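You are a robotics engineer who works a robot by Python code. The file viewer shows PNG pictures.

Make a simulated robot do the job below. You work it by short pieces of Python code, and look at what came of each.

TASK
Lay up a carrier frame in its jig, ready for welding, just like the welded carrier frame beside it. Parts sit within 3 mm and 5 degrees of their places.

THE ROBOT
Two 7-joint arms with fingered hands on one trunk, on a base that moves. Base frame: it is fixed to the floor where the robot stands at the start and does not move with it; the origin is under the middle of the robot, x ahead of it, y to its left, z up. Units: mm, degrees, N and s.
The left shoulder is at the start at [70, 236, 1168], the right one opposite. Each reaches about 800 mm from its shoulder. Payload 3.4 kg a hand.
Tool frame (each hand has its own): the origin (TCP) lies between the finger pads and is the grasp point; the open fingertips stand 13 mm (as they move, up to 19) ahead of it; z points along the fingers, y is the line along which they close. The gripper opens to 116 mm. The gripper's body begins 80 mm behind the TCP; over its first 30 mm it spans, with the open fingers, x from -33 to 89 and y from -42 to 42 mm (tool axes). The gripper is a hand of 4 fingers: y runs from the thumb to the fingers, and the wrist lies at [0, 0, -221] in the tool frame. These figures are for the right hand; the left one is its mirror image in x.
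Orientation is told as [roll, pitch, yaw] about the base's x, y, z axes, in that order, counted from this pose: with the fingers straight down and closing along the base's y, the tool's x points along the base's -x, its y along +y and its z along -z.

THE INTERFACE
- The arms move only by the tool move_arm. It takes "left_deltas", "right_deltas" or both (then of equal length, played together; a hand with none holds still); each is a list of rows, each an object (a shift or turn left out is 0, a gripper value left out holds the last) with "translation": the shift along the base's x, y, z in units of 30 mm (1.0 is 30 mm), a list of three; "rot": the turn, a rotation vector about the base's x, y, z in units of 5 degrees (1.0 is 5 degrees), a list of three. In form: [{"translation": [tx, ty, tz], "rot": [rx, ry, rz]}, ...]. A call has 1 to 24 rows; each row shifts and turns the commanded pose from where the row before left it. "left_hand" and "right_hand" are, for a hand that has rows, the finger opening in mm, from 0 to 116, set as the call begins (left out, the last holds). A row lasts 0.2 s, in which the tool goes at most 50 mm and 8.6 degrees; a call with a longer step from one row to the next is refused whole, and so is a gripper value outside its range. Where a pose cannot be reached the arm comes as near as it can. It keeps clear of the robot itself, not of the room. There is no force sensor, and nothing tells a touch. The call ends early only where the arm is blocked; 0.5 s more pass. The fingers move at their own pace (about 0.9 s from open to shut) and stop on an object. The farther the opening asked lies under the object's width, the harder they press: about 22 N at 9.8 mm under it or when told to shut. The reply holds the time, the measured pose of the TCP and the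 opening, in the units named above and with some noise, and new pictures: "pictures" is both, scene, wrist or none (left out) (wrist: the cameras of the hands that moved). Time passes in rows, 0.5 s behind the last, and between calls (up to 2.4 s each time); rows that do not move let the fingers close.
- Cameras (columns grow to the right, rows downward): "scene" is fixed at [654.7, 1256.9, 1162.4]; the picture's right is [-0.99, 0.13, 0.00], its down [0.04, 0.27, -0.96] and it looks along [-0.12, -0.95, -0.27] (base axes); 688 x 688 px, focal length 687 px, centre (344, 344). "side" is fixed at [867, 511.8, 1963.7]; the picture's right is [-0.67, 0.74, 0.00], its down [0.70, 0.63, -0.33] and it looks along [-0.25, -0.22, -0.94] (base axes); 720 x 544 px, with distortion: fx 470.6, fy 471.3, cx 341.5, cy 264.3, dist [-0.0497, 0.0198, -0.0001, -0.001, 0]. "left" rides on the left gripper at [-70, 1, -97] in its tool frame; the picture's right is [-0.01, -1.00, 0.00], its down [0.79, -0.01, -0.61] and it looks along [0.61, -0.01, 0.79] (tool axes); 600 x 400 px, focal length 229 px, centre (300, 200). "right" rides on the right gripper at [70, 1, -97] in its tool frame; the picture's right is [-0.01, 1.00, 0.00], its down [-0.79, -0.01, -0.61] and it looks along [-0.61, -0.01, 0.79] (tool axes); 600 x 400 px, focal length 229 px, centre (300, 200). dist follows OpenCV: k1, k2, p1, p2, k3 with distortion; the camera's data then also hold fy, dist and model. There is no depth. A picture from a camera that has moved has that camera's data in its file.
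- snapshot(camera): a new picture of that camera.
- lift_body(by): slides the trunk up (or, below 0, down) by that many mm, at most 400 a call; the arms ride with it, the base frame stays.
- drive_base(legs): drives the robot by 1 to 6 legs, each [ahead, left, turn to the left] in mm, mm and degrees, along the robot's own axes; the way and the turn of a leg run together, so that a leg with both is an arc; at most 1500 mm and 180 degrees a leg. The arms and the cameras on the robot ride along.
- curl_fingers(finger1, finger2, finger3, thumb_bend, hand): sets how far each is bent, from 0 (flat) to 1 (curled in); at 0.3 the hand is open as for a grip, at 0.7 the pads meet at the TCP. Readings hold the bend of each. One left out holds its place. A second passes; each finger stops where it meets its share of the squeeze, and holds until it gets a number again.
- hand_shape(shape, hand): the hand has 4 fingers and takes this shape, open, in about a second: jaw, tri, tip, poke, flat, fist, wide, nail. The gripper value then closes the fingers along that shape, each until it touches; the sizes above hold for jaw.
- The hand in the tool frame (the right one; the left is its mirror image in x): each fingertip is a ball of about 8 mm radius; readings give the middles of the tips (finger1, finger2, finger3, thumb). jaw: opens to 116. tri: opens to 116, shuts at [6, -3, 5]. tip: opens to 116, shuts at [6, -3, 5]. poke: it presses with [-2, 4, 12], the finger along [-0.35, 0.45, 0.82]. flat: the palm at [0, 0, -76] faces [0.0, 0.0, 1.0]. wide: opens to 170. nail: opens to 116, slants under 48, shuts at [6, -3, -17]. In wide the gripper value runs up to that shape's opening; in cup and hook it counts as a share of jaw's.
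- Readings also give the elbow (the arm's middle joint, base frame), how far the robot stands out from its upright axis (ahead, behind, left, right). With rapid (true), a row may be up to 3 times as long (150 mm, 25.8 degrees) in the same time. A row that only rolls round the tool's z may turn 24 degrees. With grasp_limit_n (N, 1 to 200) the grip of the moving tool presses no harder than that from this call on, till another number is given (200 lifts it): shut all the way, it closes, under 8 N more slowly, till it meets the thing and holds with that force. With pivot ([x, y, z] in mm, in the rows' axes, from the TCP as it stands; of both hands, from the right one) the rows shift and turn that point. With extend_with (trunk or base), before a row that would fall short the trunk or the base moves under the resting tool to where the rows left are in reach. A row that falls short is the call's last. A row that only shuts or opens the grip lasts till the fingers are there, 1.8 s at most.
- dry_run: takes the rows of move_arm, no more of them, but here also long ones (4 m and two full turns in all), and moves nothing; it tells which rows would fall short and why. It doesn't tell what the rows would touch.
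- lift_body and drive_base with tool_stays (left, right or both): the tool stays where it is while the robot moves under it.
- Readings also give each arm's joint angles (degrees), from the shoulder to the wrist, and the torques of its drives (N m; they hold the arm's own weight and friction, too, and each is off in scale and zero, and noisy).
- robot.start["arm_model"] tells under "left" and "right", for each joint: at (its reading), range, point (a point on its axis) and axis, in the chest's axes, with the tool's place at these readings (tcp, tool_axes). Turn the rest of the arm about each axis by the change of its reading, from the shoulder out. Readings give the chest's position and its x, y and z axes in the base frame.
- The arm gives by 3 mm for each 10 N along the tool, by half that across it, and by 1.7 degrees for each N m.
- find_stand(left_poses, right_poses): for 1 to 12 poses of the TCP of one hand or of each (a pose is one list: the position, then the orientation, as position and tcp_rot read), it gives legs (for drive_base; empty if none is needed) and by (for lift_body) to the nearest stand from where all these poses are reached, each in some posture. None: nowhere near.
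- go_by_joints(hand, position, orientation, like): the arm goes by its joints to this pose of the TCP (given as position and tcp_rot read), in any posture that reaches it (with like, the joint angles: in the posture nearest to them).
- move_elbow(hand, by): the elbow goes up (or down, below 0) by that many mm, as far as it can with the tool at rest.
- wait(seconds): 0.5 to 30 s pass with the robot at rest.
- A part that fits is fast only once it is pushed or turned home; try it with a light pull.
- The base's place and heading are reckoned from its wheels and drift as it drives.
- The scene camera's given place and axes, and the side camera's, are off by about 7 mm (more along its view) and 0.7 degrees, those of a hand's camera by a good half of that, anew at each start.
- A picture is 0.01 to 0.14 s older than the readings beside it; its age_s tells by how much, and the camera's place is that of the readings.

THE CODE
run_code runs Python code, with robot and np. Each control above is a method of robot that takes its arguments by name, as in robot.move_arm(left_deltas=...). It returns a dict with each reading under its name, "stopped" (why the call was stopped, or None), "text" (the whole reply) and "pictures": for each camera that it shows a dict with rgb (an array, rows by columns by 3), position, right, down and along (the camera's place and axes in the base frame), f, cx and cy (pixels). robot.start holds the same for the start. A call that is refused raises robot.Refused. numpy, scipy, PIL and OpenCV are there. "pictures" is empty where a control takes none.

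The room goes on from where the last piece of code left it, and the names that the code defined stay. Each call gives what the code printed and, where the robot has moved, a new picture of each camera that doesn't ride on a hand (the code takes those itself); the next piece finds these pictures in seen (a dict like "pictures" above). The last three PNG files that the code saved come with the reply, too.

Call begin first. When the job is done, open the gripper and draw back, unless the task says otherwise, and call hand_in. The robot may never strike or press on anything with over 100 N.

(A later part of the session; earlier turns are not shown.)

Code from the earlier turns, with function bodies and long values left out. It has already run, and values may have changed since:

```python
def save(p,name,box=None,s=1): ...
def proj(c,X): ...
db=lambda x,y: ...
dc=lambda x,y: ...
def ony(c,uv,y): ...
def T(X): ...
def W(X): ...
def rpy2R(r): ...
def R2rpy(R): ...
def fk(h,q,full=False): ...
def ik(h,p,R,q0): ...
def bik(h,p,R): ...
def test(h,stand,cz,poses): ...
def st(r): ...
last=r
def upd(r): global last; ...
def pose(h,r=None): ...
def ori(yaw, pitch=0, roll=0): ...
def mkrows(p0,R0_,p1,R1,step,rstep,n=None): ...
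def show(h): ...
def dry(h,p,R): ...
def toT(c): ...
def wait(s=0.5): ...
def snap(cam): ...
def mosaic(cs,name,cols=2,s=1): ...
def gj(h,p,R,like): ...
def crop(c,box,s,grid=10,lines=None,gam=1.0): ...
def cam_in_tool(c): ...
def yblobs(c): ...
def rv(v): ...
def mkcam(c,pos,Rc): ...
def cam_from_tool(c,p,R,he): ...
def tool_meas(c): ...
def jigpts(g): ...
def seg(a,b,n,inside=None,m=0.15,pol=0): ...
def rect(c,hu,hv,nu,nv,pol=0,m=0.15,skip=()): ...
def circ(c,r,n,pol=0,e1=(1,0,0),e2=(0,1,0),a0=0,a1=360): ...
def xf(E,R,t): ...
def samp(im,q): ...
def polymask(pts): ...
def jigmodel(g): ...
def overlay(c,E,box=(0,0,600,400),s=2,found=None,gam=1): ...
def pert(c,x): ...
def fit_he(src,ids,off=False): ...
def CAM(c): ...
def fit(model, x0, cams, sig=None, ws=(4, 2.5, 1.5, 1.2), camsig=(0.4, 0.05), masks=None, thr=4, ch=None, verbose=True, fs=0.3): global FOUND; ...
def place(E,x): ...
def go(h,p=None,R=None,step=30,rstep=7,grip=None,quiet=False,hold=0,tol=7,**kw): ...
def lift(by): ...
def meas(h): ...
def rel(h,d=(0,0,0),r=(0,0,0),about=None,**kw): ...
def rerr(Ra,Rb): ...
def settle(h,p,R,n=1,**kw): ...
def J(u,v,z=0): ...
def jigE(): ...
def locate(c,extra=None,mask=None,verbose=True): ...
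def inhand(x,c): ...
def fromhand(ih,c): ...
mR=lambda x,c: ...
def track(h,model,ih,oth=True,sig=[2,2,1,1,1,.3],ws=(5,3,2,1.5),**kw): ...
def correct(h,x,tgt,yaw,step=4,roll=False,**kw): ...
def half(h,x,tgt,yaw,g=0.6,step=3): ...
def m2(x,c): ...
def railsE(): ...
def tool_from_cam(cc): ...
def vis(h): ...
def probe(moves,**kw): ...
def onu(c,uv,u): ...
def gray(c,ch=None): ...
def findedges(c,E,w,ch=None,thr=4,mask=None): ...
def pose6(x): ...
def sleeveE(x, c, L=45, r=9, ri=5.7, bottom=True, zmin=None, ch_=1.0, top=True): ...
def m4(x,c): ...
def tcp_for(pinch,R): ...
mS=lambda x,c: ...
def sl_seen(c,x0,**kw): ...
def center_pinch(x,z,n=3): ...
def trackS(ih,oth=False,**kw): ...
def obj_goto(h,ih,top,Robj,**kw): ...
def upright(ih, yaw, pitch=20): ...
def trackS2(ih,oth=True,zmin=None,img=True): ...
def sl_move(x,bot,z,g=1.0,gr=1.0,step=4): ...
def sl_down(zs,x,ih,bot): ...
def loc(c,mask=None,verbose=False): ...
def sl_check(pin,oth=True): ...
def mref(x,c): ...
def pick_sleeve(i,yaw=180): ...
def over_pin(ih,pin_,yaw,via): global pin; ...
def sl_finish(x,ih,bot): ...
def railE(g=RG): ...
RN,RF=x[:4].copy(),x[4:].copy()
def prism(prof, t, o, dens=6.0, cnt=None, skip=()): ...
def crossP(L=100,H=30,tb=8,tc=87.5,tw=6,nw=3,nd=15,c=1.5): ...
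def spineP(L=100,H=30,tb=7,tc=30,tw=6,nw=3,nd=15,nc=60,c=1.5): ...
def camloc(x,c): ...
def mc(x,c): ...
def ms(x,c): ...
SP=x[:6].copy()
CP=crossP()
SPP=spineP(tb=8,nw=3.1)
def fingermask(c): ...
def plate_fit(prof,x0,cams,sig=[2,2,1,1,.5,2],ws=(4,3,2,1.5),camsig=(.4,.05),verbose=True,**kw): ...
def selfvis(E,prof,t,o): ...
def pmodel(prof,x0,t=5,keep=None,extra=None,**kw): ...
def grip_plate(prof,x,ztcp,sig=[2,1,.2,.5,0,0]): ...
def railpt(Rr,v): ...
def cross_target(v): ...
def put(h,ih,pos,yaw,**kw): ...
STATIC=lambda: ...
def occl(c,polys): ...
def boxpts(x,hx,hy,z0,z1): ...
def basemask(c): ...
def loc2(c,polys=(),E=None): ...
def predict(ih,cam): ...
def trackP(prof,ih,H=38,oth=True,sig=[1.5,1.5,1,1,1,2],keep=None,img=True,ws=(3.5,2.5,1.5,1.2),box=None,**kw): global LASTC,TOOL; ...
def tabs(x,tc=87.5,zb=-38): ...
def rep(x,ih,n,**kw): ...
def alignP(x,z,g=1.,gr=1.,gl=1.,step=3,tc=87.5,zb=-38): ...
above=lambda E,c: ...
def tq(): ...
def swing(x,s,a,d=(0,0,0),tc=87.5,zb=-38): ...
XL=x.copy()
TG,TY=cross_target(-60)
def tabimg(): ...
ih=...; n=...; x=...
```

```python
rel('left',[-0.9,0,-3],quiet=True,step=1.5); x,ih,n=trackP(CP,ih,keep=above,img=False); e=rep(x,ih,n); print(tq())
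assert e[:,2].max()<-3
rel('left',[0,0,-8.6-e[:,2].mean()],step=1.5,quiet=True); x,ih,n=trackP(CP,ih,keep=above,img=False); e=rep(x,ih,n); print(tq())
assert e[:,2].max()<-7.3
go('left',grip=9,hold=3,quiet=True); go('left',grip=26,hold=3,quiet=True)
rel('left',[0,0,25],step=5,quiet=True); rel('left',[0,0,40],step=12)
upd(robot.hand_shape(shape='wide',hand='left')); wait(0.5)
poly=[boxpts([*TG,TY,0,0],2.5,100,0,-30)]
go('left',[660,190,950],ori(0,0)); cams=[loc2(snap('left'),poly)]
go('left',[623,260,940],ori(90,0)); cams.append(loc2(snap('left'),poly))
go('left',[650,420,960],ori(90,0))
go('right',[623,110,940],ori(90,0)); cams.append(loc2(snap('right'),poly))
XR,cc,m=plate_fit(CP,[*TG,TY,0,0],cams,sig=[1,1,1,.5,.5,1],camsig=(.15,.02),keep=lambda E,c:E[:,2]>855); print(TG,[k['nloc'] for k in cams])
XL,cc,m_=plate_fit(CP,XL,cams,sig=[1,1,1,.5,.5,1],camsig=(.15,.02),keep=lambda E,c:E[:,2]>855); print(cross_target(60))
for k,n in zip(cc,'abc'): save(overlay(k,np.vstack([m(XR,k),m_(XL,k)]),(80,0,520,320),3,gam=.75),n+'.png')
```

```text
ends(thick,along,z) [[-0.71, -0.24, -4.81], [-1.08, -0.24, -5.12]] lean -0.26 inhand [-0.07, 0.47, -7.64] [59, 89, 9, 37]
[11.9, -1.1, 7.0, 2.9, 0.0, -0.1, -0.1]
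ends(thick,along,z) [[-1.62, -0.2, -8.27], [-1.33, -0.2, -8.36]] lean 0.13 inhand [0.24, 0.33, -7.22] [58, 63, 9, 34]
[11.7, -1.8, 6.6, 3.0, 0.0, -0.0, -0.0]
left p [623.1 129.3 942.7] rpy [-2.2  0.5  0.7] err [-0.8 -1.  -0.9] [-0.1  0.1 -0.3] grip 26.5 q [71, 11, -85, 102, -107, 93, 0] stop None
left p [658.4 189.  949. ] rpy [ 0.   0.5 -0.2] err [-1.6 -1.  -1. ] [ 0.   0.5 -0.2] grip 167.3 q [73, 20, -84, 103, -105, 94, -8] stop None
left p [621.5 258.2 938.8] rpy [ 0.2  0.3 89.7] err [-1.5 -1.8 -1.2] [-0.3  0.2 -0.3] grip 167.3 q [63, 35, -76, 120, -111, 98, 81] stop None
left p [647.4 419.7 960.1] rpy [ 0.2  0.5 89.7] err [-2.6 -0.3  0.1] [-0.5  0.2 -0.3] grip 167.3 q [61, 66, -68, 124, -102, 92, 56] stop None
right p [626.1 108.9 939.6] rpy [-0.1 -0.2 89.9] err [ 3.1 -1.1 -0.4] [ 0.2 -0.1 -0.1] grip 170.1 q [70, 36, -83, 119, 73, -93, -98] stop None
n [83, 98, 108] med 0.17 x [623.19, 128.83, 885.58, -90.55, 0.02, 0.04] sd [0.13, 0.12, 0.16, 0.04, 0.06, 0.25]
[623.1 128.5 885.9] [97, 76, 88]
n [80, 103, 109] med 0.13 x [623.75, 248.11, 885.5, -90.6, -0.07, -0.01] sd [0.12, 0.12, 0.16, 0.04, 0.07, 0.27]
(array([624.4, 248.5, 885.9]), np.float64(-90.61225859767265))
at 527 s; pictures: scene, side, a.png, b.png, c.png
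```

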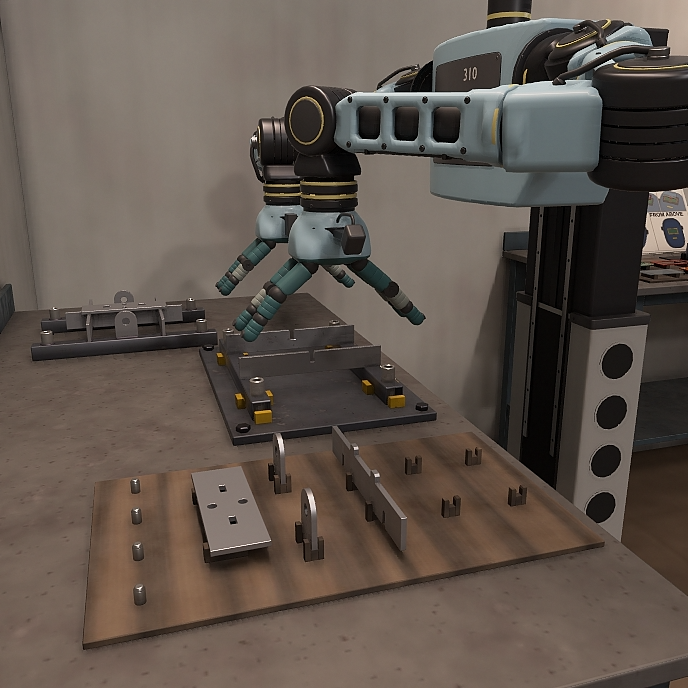

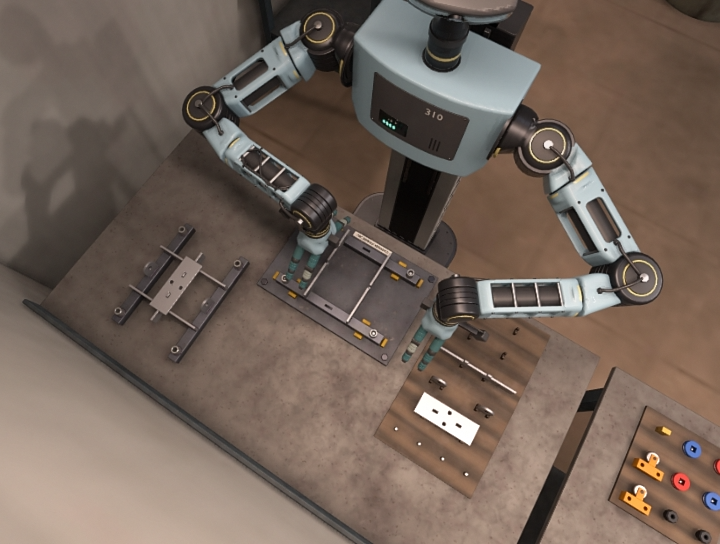

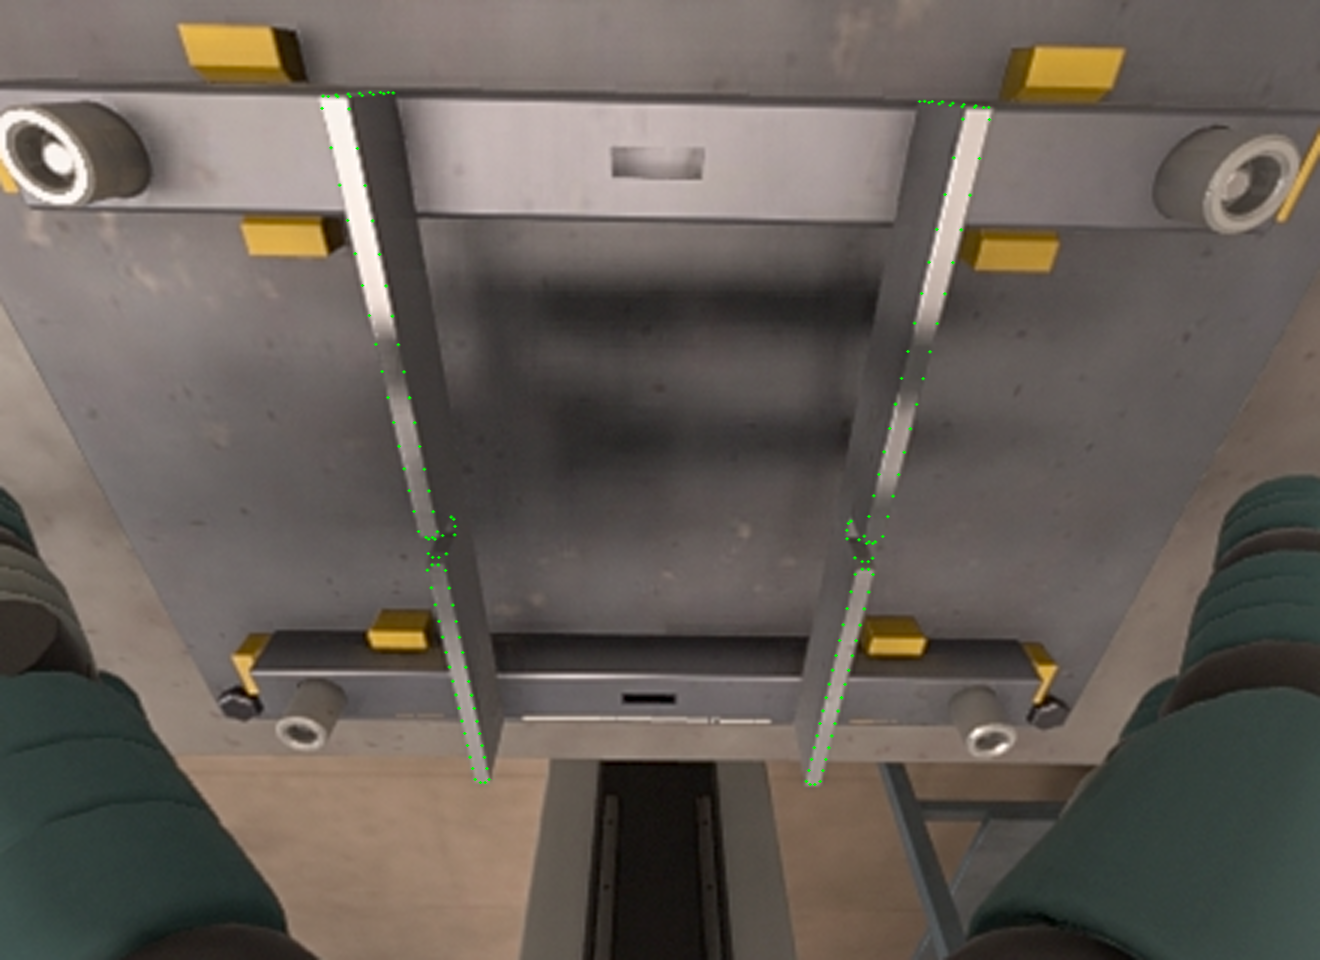

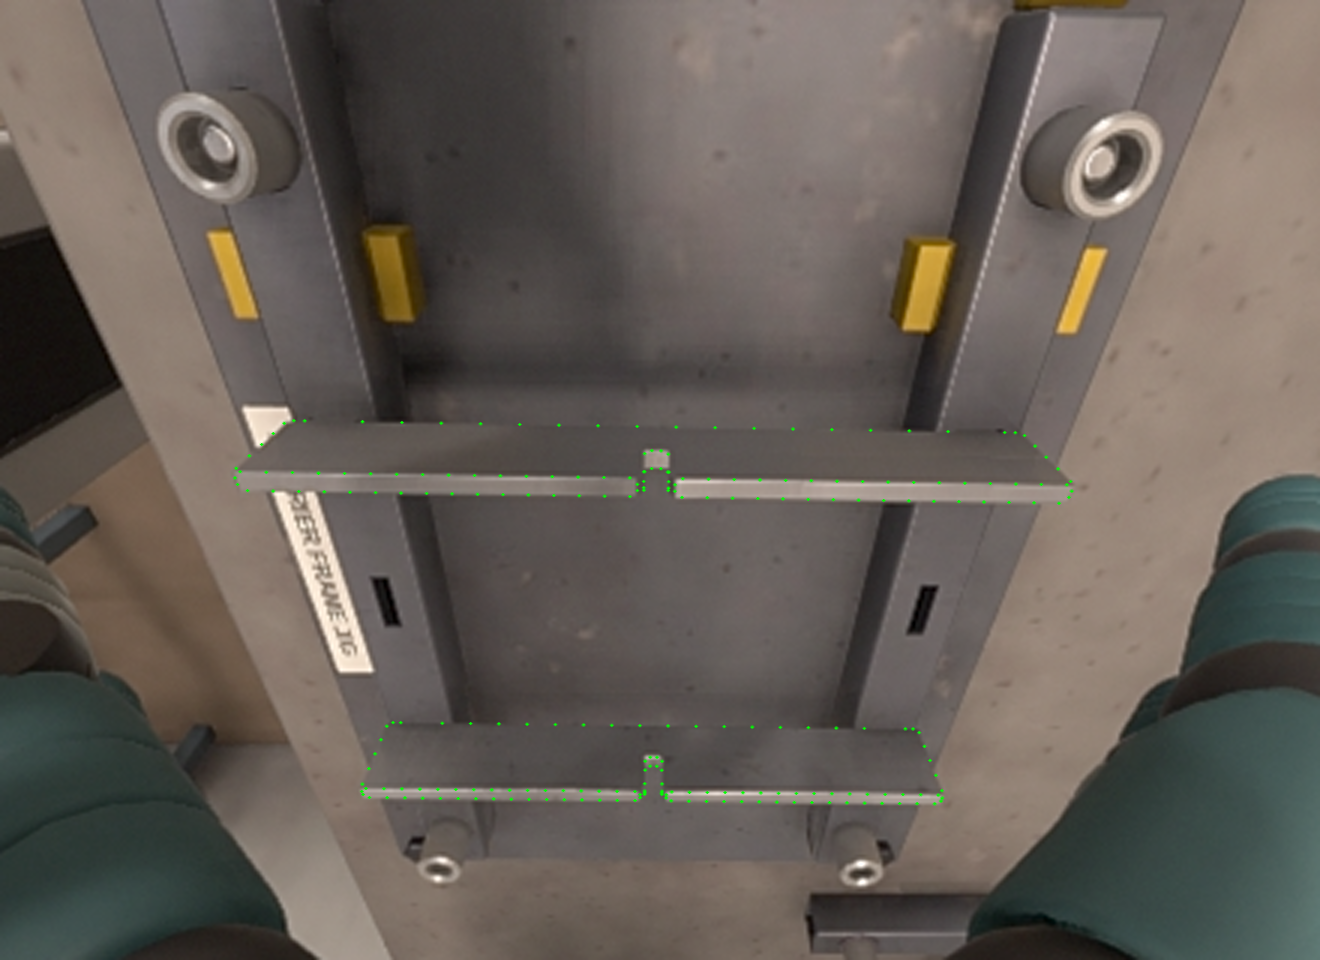

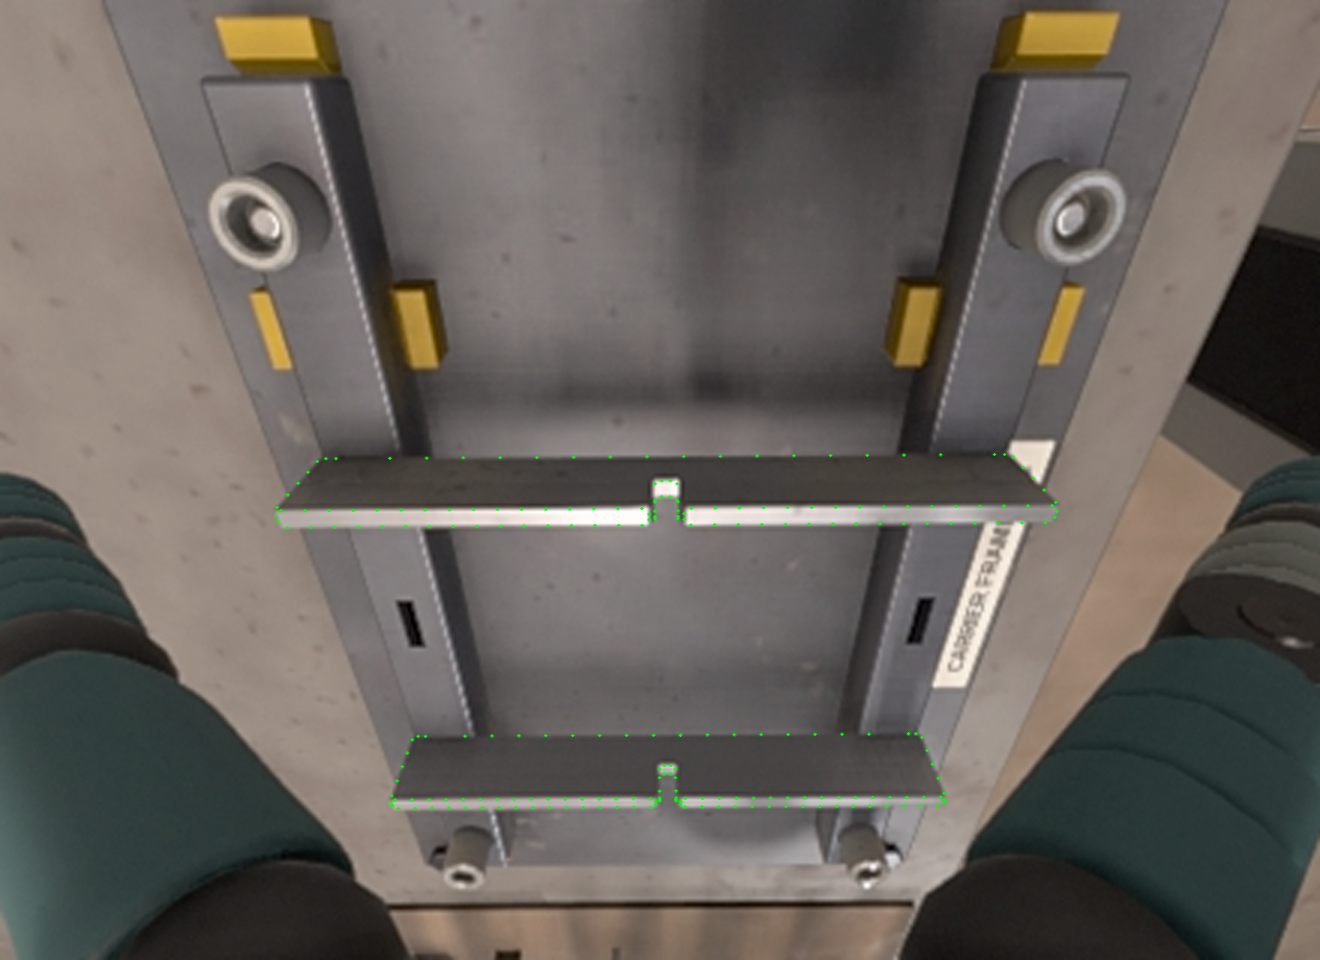

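```python
def hidden(Pw,o,boxes):
    hid=np.zeros(len(Pw),bool)
    for x,hx,hy,z0,z1 in boxes:
        R,t=pose6(x); p=(Pw-t)@R; d=(R.T@(o-t))-p
        lo=np.array([-hx,-hy,min(z0,z1)]); hi=np.array([hx,hy,max(z0,z1)])
        with np.errstate(divide='ignore',invalid='ignore'): t1=(lo-p)/d; t2=(hi-p)/d
        tn=np.minimum(t1,t2).max(1); tf=np.maximum(t1,t2).min(1); L=np.linalg.norm(d,axis=1)
        hid|=(tf>np.maximum(tn,0))&(tn<1)&(tf*L>1.0)
    return hid
PARTS={'xl':(XL,CP),'xr':(XR,CP)}
def boxes(skip=None,g=0.):
    B=[([*RN,0,0],12.5,150,-.3,-25),([*RF,0,0],12.5,150,-.3,-25)]+[([*J(a,b,876),0,0,0],9,9,0,-20) for a in(-87.5,87.5) for b in(-125,125)]
    for k,(x,pr) in PARTS.items():
        if k!=skip: pr=np.array(pr); B.append((x,2.5+g,np.abs(pr[:,0]).max()+g,g,-30 if k[:3]!='lug' else pr[:,1].min()))
    return B+EXTRA
EXTRA=[]
def staticE(c,held=()):
    o=c['position']; E=np.vstack([jigE(),railsE()]); E=E[~hidden(E[:,:3],o,boxes(g=1)+list(held))]; out=[E]
    for k,(x,pr) in PARTS.items():
        F=pmodel(pr,x)(x,c); F=F[F[:,2]>860]; out.append(F[~hidden(F[:,:3],o,boxes(k,1)+list(held))])
    return np.vstack(out)
def loc3(c,held=()):
    k=CAM(c); E=staticE(k,held)
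    x,cs_=fit(lambda x,c:E,[0],[k],sig=[1],ws=(3,2,1.2),ch=0,thr=7,verbose=False,camsig=(0.7,0.05),masks=[basemask(c)]); cs_[0]['nloc']=len(FOUND[0]); cs_[0]['E']=E
    return cs_[0]
def trackQ(prof,ih,box,oth=True,sig=[1.5,1.5,1,1,1,2],img=True,ws=(3.5,2.5,1.5,1.2),**kw):
    c=snap('left'); x0=fromhand(ih,c); held=[(x0,*box)]
    cams=[loc3(c,held)]+([loc3(snap('right'),held)] if oth else [])
    x0=predict(ih,cams[0]); keep=lambda E,c:(~hidden(E[:,:3],c['position'],boxes()))&(E[:,2]>856.4)
    x,cc,m=plate_fit(prof,x0,cams,sig=sig,camsig=(.15,.02),verbose=False,keep=keep,ws=ws,**kw)
    p,R=tool_from_cam(cams[0]); Rx,t=pose6(x); ih=(R.T@(t-p),R.T@Rx)
    global TOOL,LASTC; TOOL=(p,R); LASTC=(cc,m); n=[len(f) for f in FOUND]+[k['nloc'] for k in cams]
    if img:
        for k,nm in zip(cc,('a.png','b.png')): save(overlay(k,np.vstack([m(x,k),k['E']]),(100,0,500,350) if k['cam']=='left' else (120,60,480,330),3 if k['cam']=='left' else 4,gam=.75),nm)
    return x,ih,n
go('right',[700,60,960],ori(110,-5)); go('right',[735,65,940],ori(130,-10))
upd(robot.hand_shape(shape='jaw',hand='left'))
go('left',[SP[0],SP[1],930],ori(89.4),grip=26)
go('left',[SP[0],SP[1],900],ori(89.4),step=15); wait(0.5)
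c=snap('left'); x,cc,m=plate_fit(SPP,[SP[0],SP[1],864.3,-0.6,0,0],[CAM(c)],sig=[2,1,.2,.5,0,0])
x,ih,cc,m=grip_plate(SPP,x,860)
a=overlay(cc[0],m(x,cc[0]),(200,0,400,340),3)
rel('left',[0,0,10],step=3,quiet=True); rel('left',[0,0,30],step=6)
c=snap('left'); x,cc,m=plate_fit(SPP,fromhand(ih,c),[CAM(c)],sig=[2,1,1,.5,1,1]); ih=inhand(x,c); print(ih[0],last['left_grip_width'])
mosaic([a,overlay(cc[0],m(x,cc[0]),(200,0,400,340),3)],'a.png')
```

```text
right p [701.8  58.7 959. ] rpy [ -0.3  -5.2 109.9] err [ 1.8 -1.3 -1. ] [ 0.3 -0.2 -0.1] grip 170.1 q [72, 42, -78, 107, 81, -89, -138] stop None
right p [737.8  65.  940.4] rpy [  0.  -10.  130.1] err [2.8 0.  0.4] [ 0.  -0.   0.1] grip 170.1 q [73, 36, -80, 91, 86, -88, -167] stop None
left p [655.7 557.5 929.5] rpy [ 0.2  0.1 89.2] err [-0.9 -1.4 -0.5] [-0.1  0.2 -0.2] grip 25.4 q [55, 84, -67, 115, -98, 80, 30] stop None
left p [655.  558.5 900.9] rpy [ 0.3  0.2 89.2] err [-1.7 -0.3  0.9] [-0.2  0.3 -0.2] grip 25.7 q [52, 82, -69, 113, -101, 76, 30] stop None
n [78] med 0.22 x [657.3, 558.05, 864.34, -0.68, 0.0, 0.0] sd [0.41, 0.41, 0.19, 0.09, 0.0, 0.0]
err [-0.09, -0.2, 10.52] [0.14, -0.26, -0.13]
err [-0.22, -0.25, -0.46] [0.13, -0.28, -0.17]
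0.3 [[-19.2, 8.8, 5.0], [18.7, 9.1, 3.8], [18.8, -6.4, 4.0], [-19.3, -6.5, 4.1]]
n [64] med 0.28 x [655.67, 558.43, 864.35, -0.65, -0.07, 0.0] sd [0.41, 0.45, 0.41, 0.08, 0.23, 0.0]
inhand [-0.6  0.9 -5.7]
left p [656.6 559.8 899.3] rpy [-0.5 -0.1 89.2] err [-2.   0.5 -1.9] [-0.1 -0.2 -0.3] grip 0.3 q [51, 82, -68, 113, -102, 76, 31] stop None
n [65] med 0.22 x [655.83, 560.26, 905.25, -0.68, -0.03, -0.01] sd [0.41, 0.48, 0.59, 0.08, 0.28, 0.83]
[-0.7  0.9 -5.9] 0.3
at 543 s; pictures: scene, side, a.png
```

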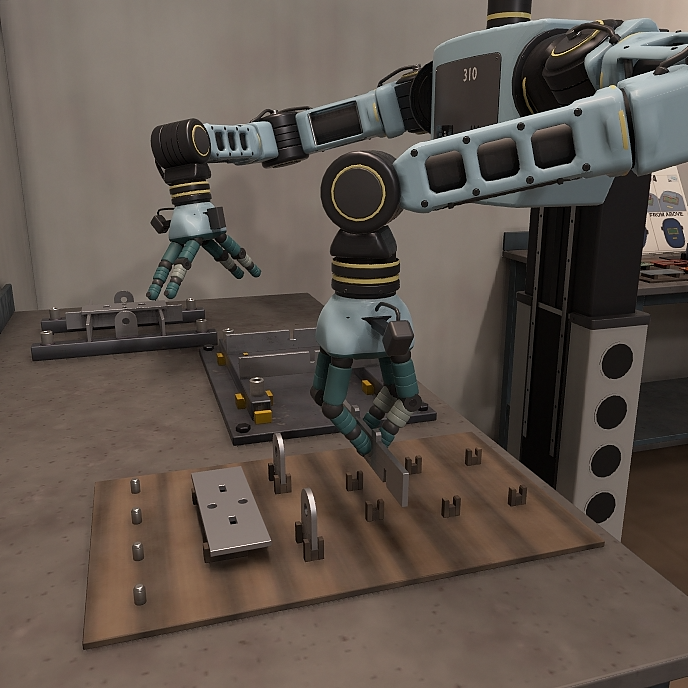

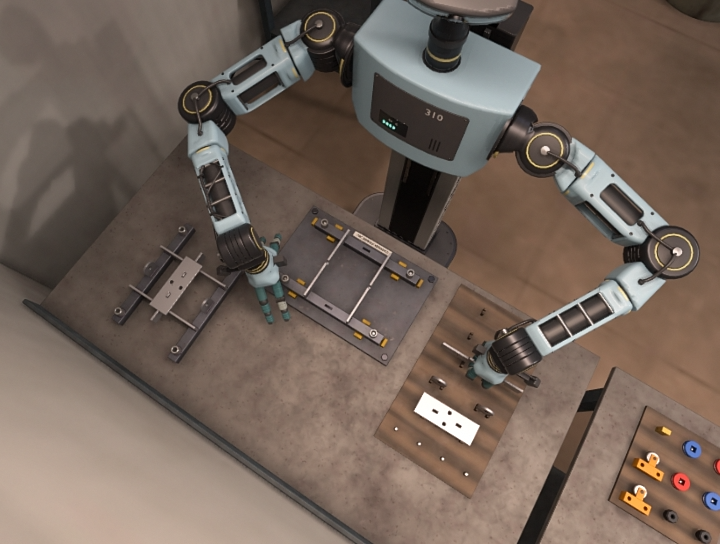

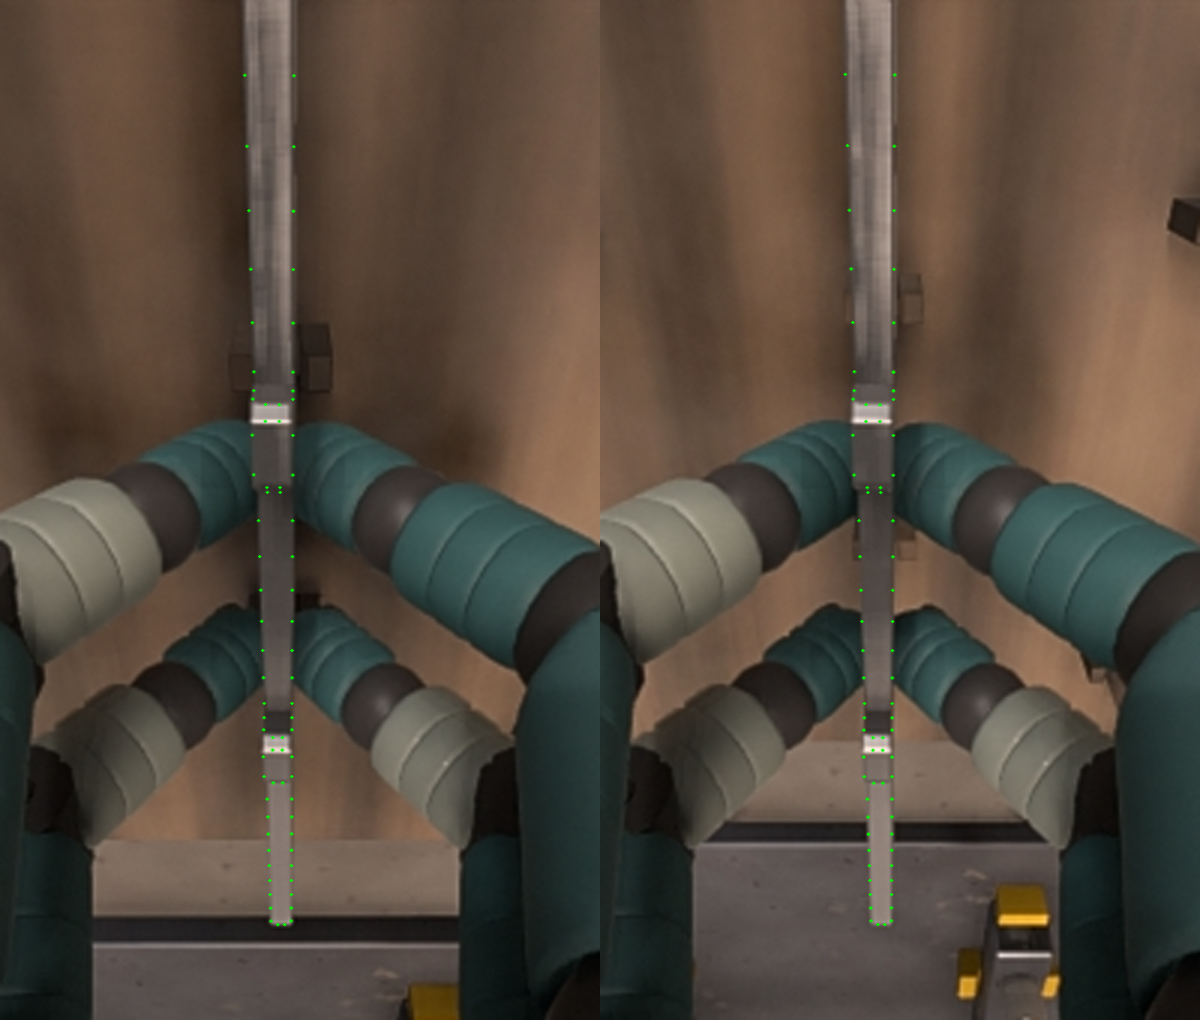

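```python
TG=(XL[:3]+XR[:3])/2; d=XL[:3]-XR[:3]; TY=np.degrees(np.arctan2(-d[0],d[1])); print(TG,TY)
KW=dict(tc=60,zb=-30); BX=(3,101,8,-30)
rel('left',[0,0,50],step=12,quiet=True)
put('left',ih,[630,380,960],TY,step=20)
put('left',ih,TG+[0,0,70],TY,step=20)
put('left',ih,TG+[0,0,45],TY,step=8); wait(0.5)
x,ih,n=trackQ(SPP,ih,BX,ws=(5,3.5,2.5,1.5,1.2)); e=rep(x,ih,n,**KW)
alignP(x,38,**KW); x,ih,n=trackQ(SPP,ih,BX); e=rep(x,ih,n,**KW)
alignP(x,34,g=.7,gr=.8,gl=.5,**KW); x,ih,n=trackQ(SPP,ih,BX); e=rep(x,ih,n,**KW)
```

```text
[623.5 188.5 885.5] -0.26828577503674605
left p [628.9 378.1 952.4] rpy [-0.2  0.2 89.2] err [-2.  -1.2 -1.8] [-0.3  0.2 -0.4] grip 0.3 q [59, 60, -68, 128, -106, 94, 64] stop None
left p [622.6 186.3 949. ] rpy [-0.1  0.2 89.2] err [-1.8 -1.5 -0.7] [-0.3  0.3 -0.4] grip 0.3 q [64, 20, -77, 111, -112, 101, 86] stop None
left p [623.8 186.7 922.1] rpy [-0.1  0.2 89.1] err [-0.6 -1.1 -2.6] [-0.3  0.3 -0.5] grip 0.3 q [62, 20, -80, 110, -115, 98, 84] stop None
ends(thick,along,z) [[-1.09, -1.38, 44.05], [0.79, -1.4, 42.95]] lean -0.17 inhand [-0.56, 0.61, -5.41] [52, 99, 119, 138]
ends(thick,along,z) [[0.05, 0.39, 38.05], [-0.43, 0.39, 38.49]] lean -0.17 inhand [-0.5, 0.67, -5.48] [50, 94, 121, 138]
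ends(thick,along,z) [[-0.93, 0.4, 34.48], [-1.5, 0.4, 34.65]] lean 0.41 inhand [-0.77, 0.7, -5.3] [54, 87, 120, 134]
at 554 s; pictures: scene, side, a.png, b.png
```

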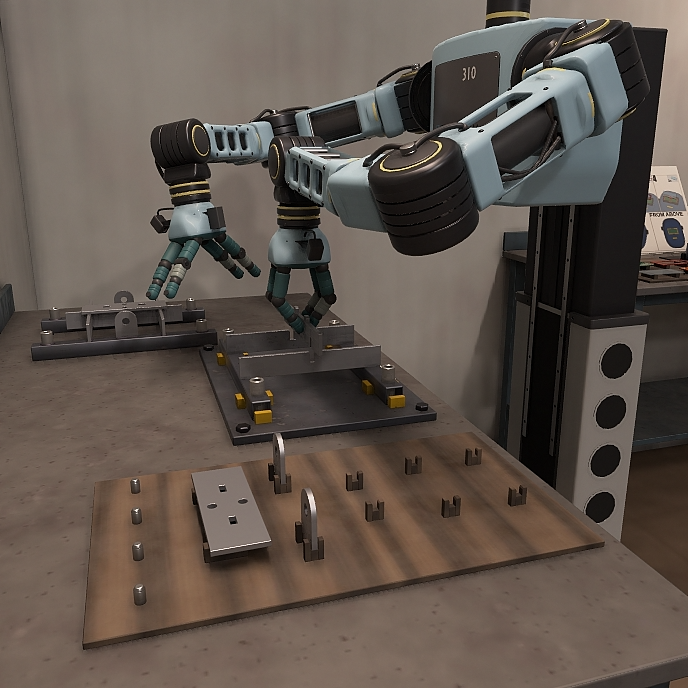

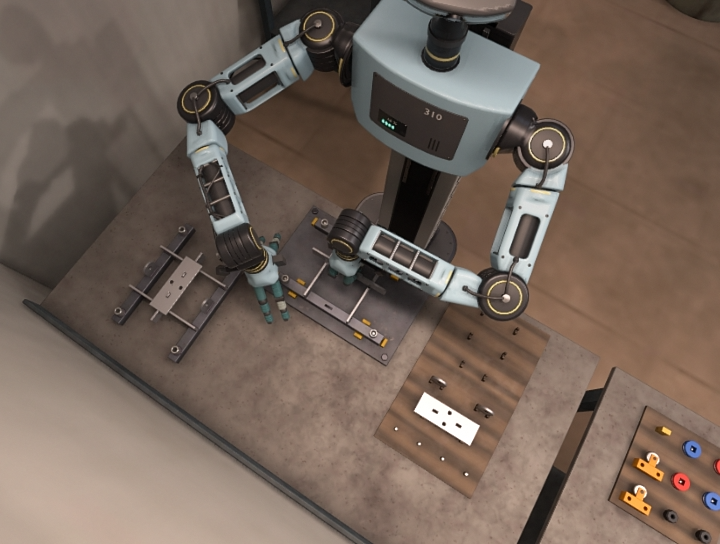

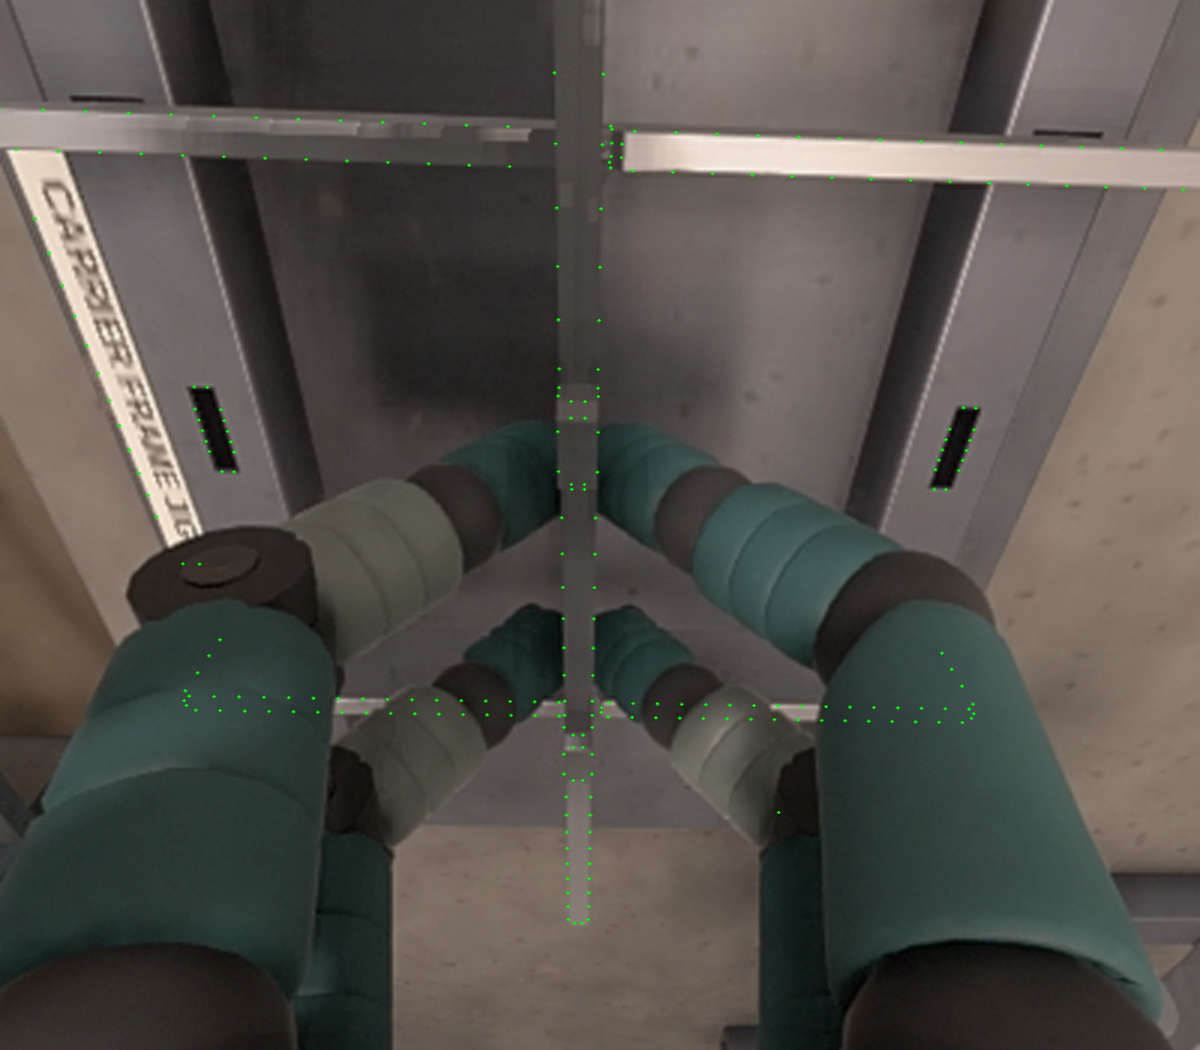

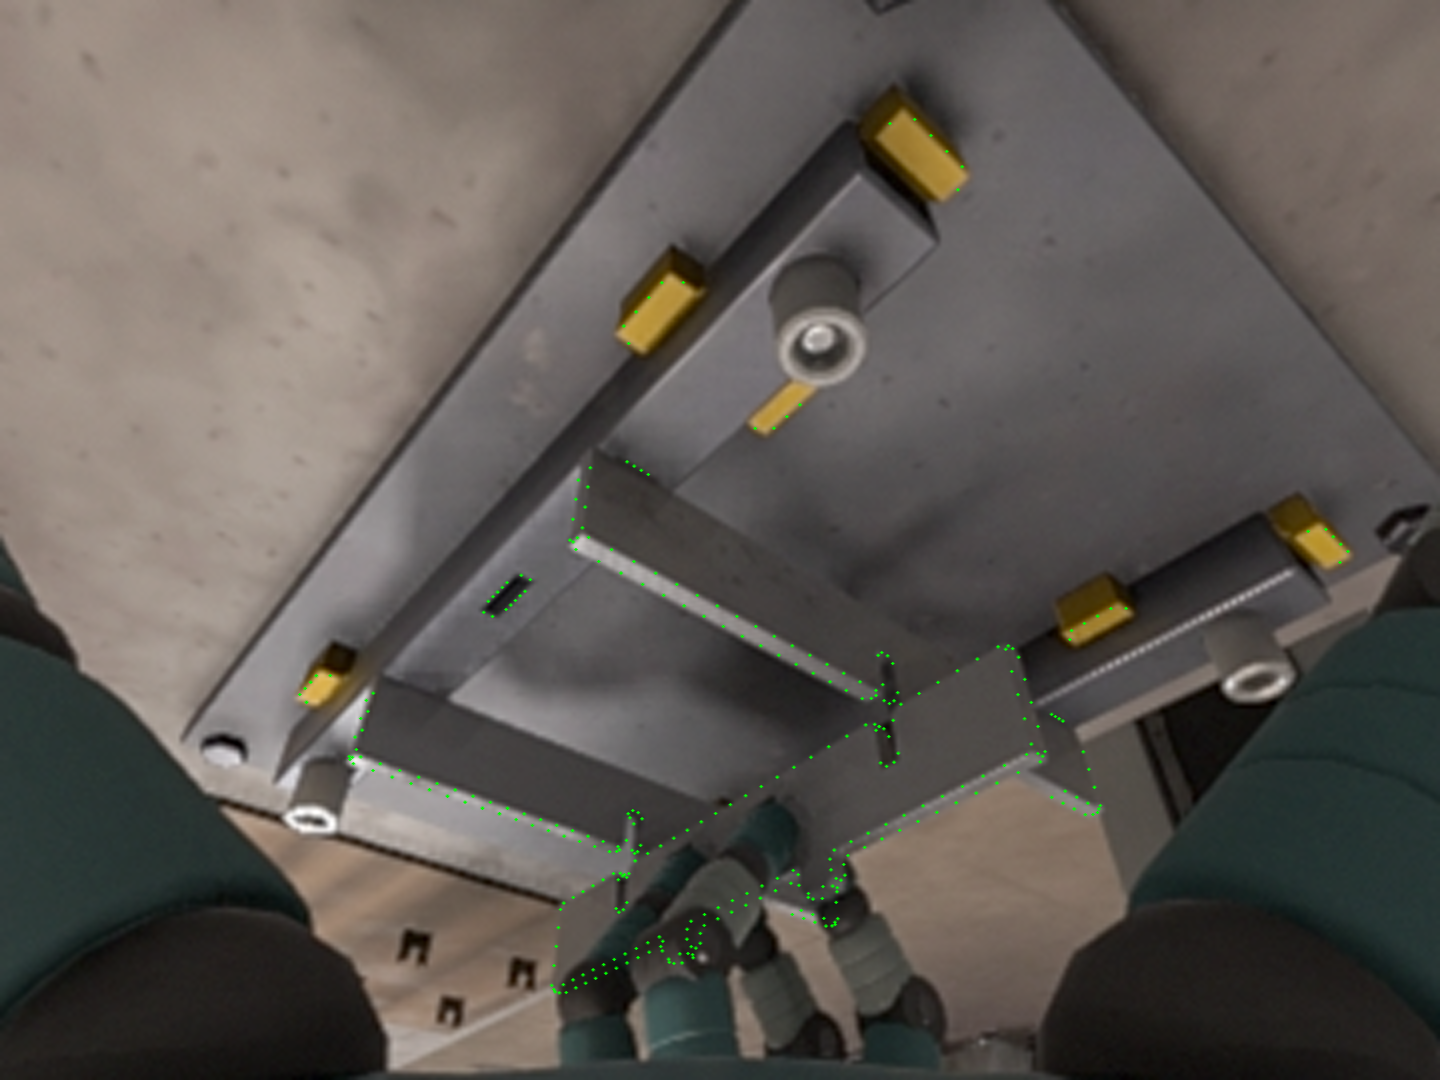

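```python
alignP(x,32,g=.9,gr=.8,gl=.5,**KW); x,ih,n=trackQ(SPP,ih,BX,img=False); e=rep(x,ih,n,**KW); print(tq())
for z in (28,23,18,13,8):
    if np.abs(e[:,:2]).max()>1.3: print('off'); break
    alignP(x,z,g=.5,gr=.4,gl=0,step=1.5,**KW); x,ih,n=trackQ(SPP,ih,BX,img=(z==8)); e=rep(x,ih,n,**KW); print(tq())
    if np.abs(e[:,2]-z).max()>1.8: print('lag'); break
```

```text
ends(thick,along,z) [[-0.41, -0.19, 31.9], [-0.04, -0.19, 32.05]] lean 0.60 inhand [-0.76, 0.63, -5.17] [54, 89, 118, 138]
[12.0, -1.3, 6.4, 3.2, 0.0, 0.0, -0.1]
ends(thick,along,z) [[-0.77, -0.44, 28.35], [-0.4, -0.44, 28.43]] lean 0.73 inhand [-0.77, 0.62, -5.16] [53, 93, 118, 135]
[11.0, -0.5, 6.4, 3.8, -0.1, 0.0, -0.0]
ends(thick,along,z) [[0.52, 0.08, 22.39], [1.02, 0.08, 22.55]] lean 0.92 inhand [-0.79, 0.56, -5.18] [48, 71, 119, 141]
[11.1, -1.4, 6.4, 3.3, -0.1, 0.0, -0.0]
ends(thick,along,z) [[0.63, -0.44, 17.76], [-0.02, -0.44, 17.42]] lean 1.07 inhand [-0.73, 0.62, -5.09] [56, 68, 119, 144]
[11.0, -1.0, 6.3, 4.0, -0.1, -0.0, -0.0]
ends(thick,along,z) [[0.96, -0.42, 14.16], [0.31, -0.42, 13.95]] lean 1.05 inhand [-0.83, 0.6, -5.36] [62, 65, 116, 151]
[10.9, -1.4, 6.3, 3.4, -0.1, -0.1, -0.1]
ends(thick,along,z) [[0.17, -0.83, 8.04], [0.2, -0.83, 7.44]] lean 0.74 inhand [-0.33, 0.57, -5.26] [57, 63, 118, 155]
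[11.1, -1.2, 6.5, 3.3, -0.2, -0.1, -0.0]
at 560 s; pictures: scene, side, a.png, b.png
```

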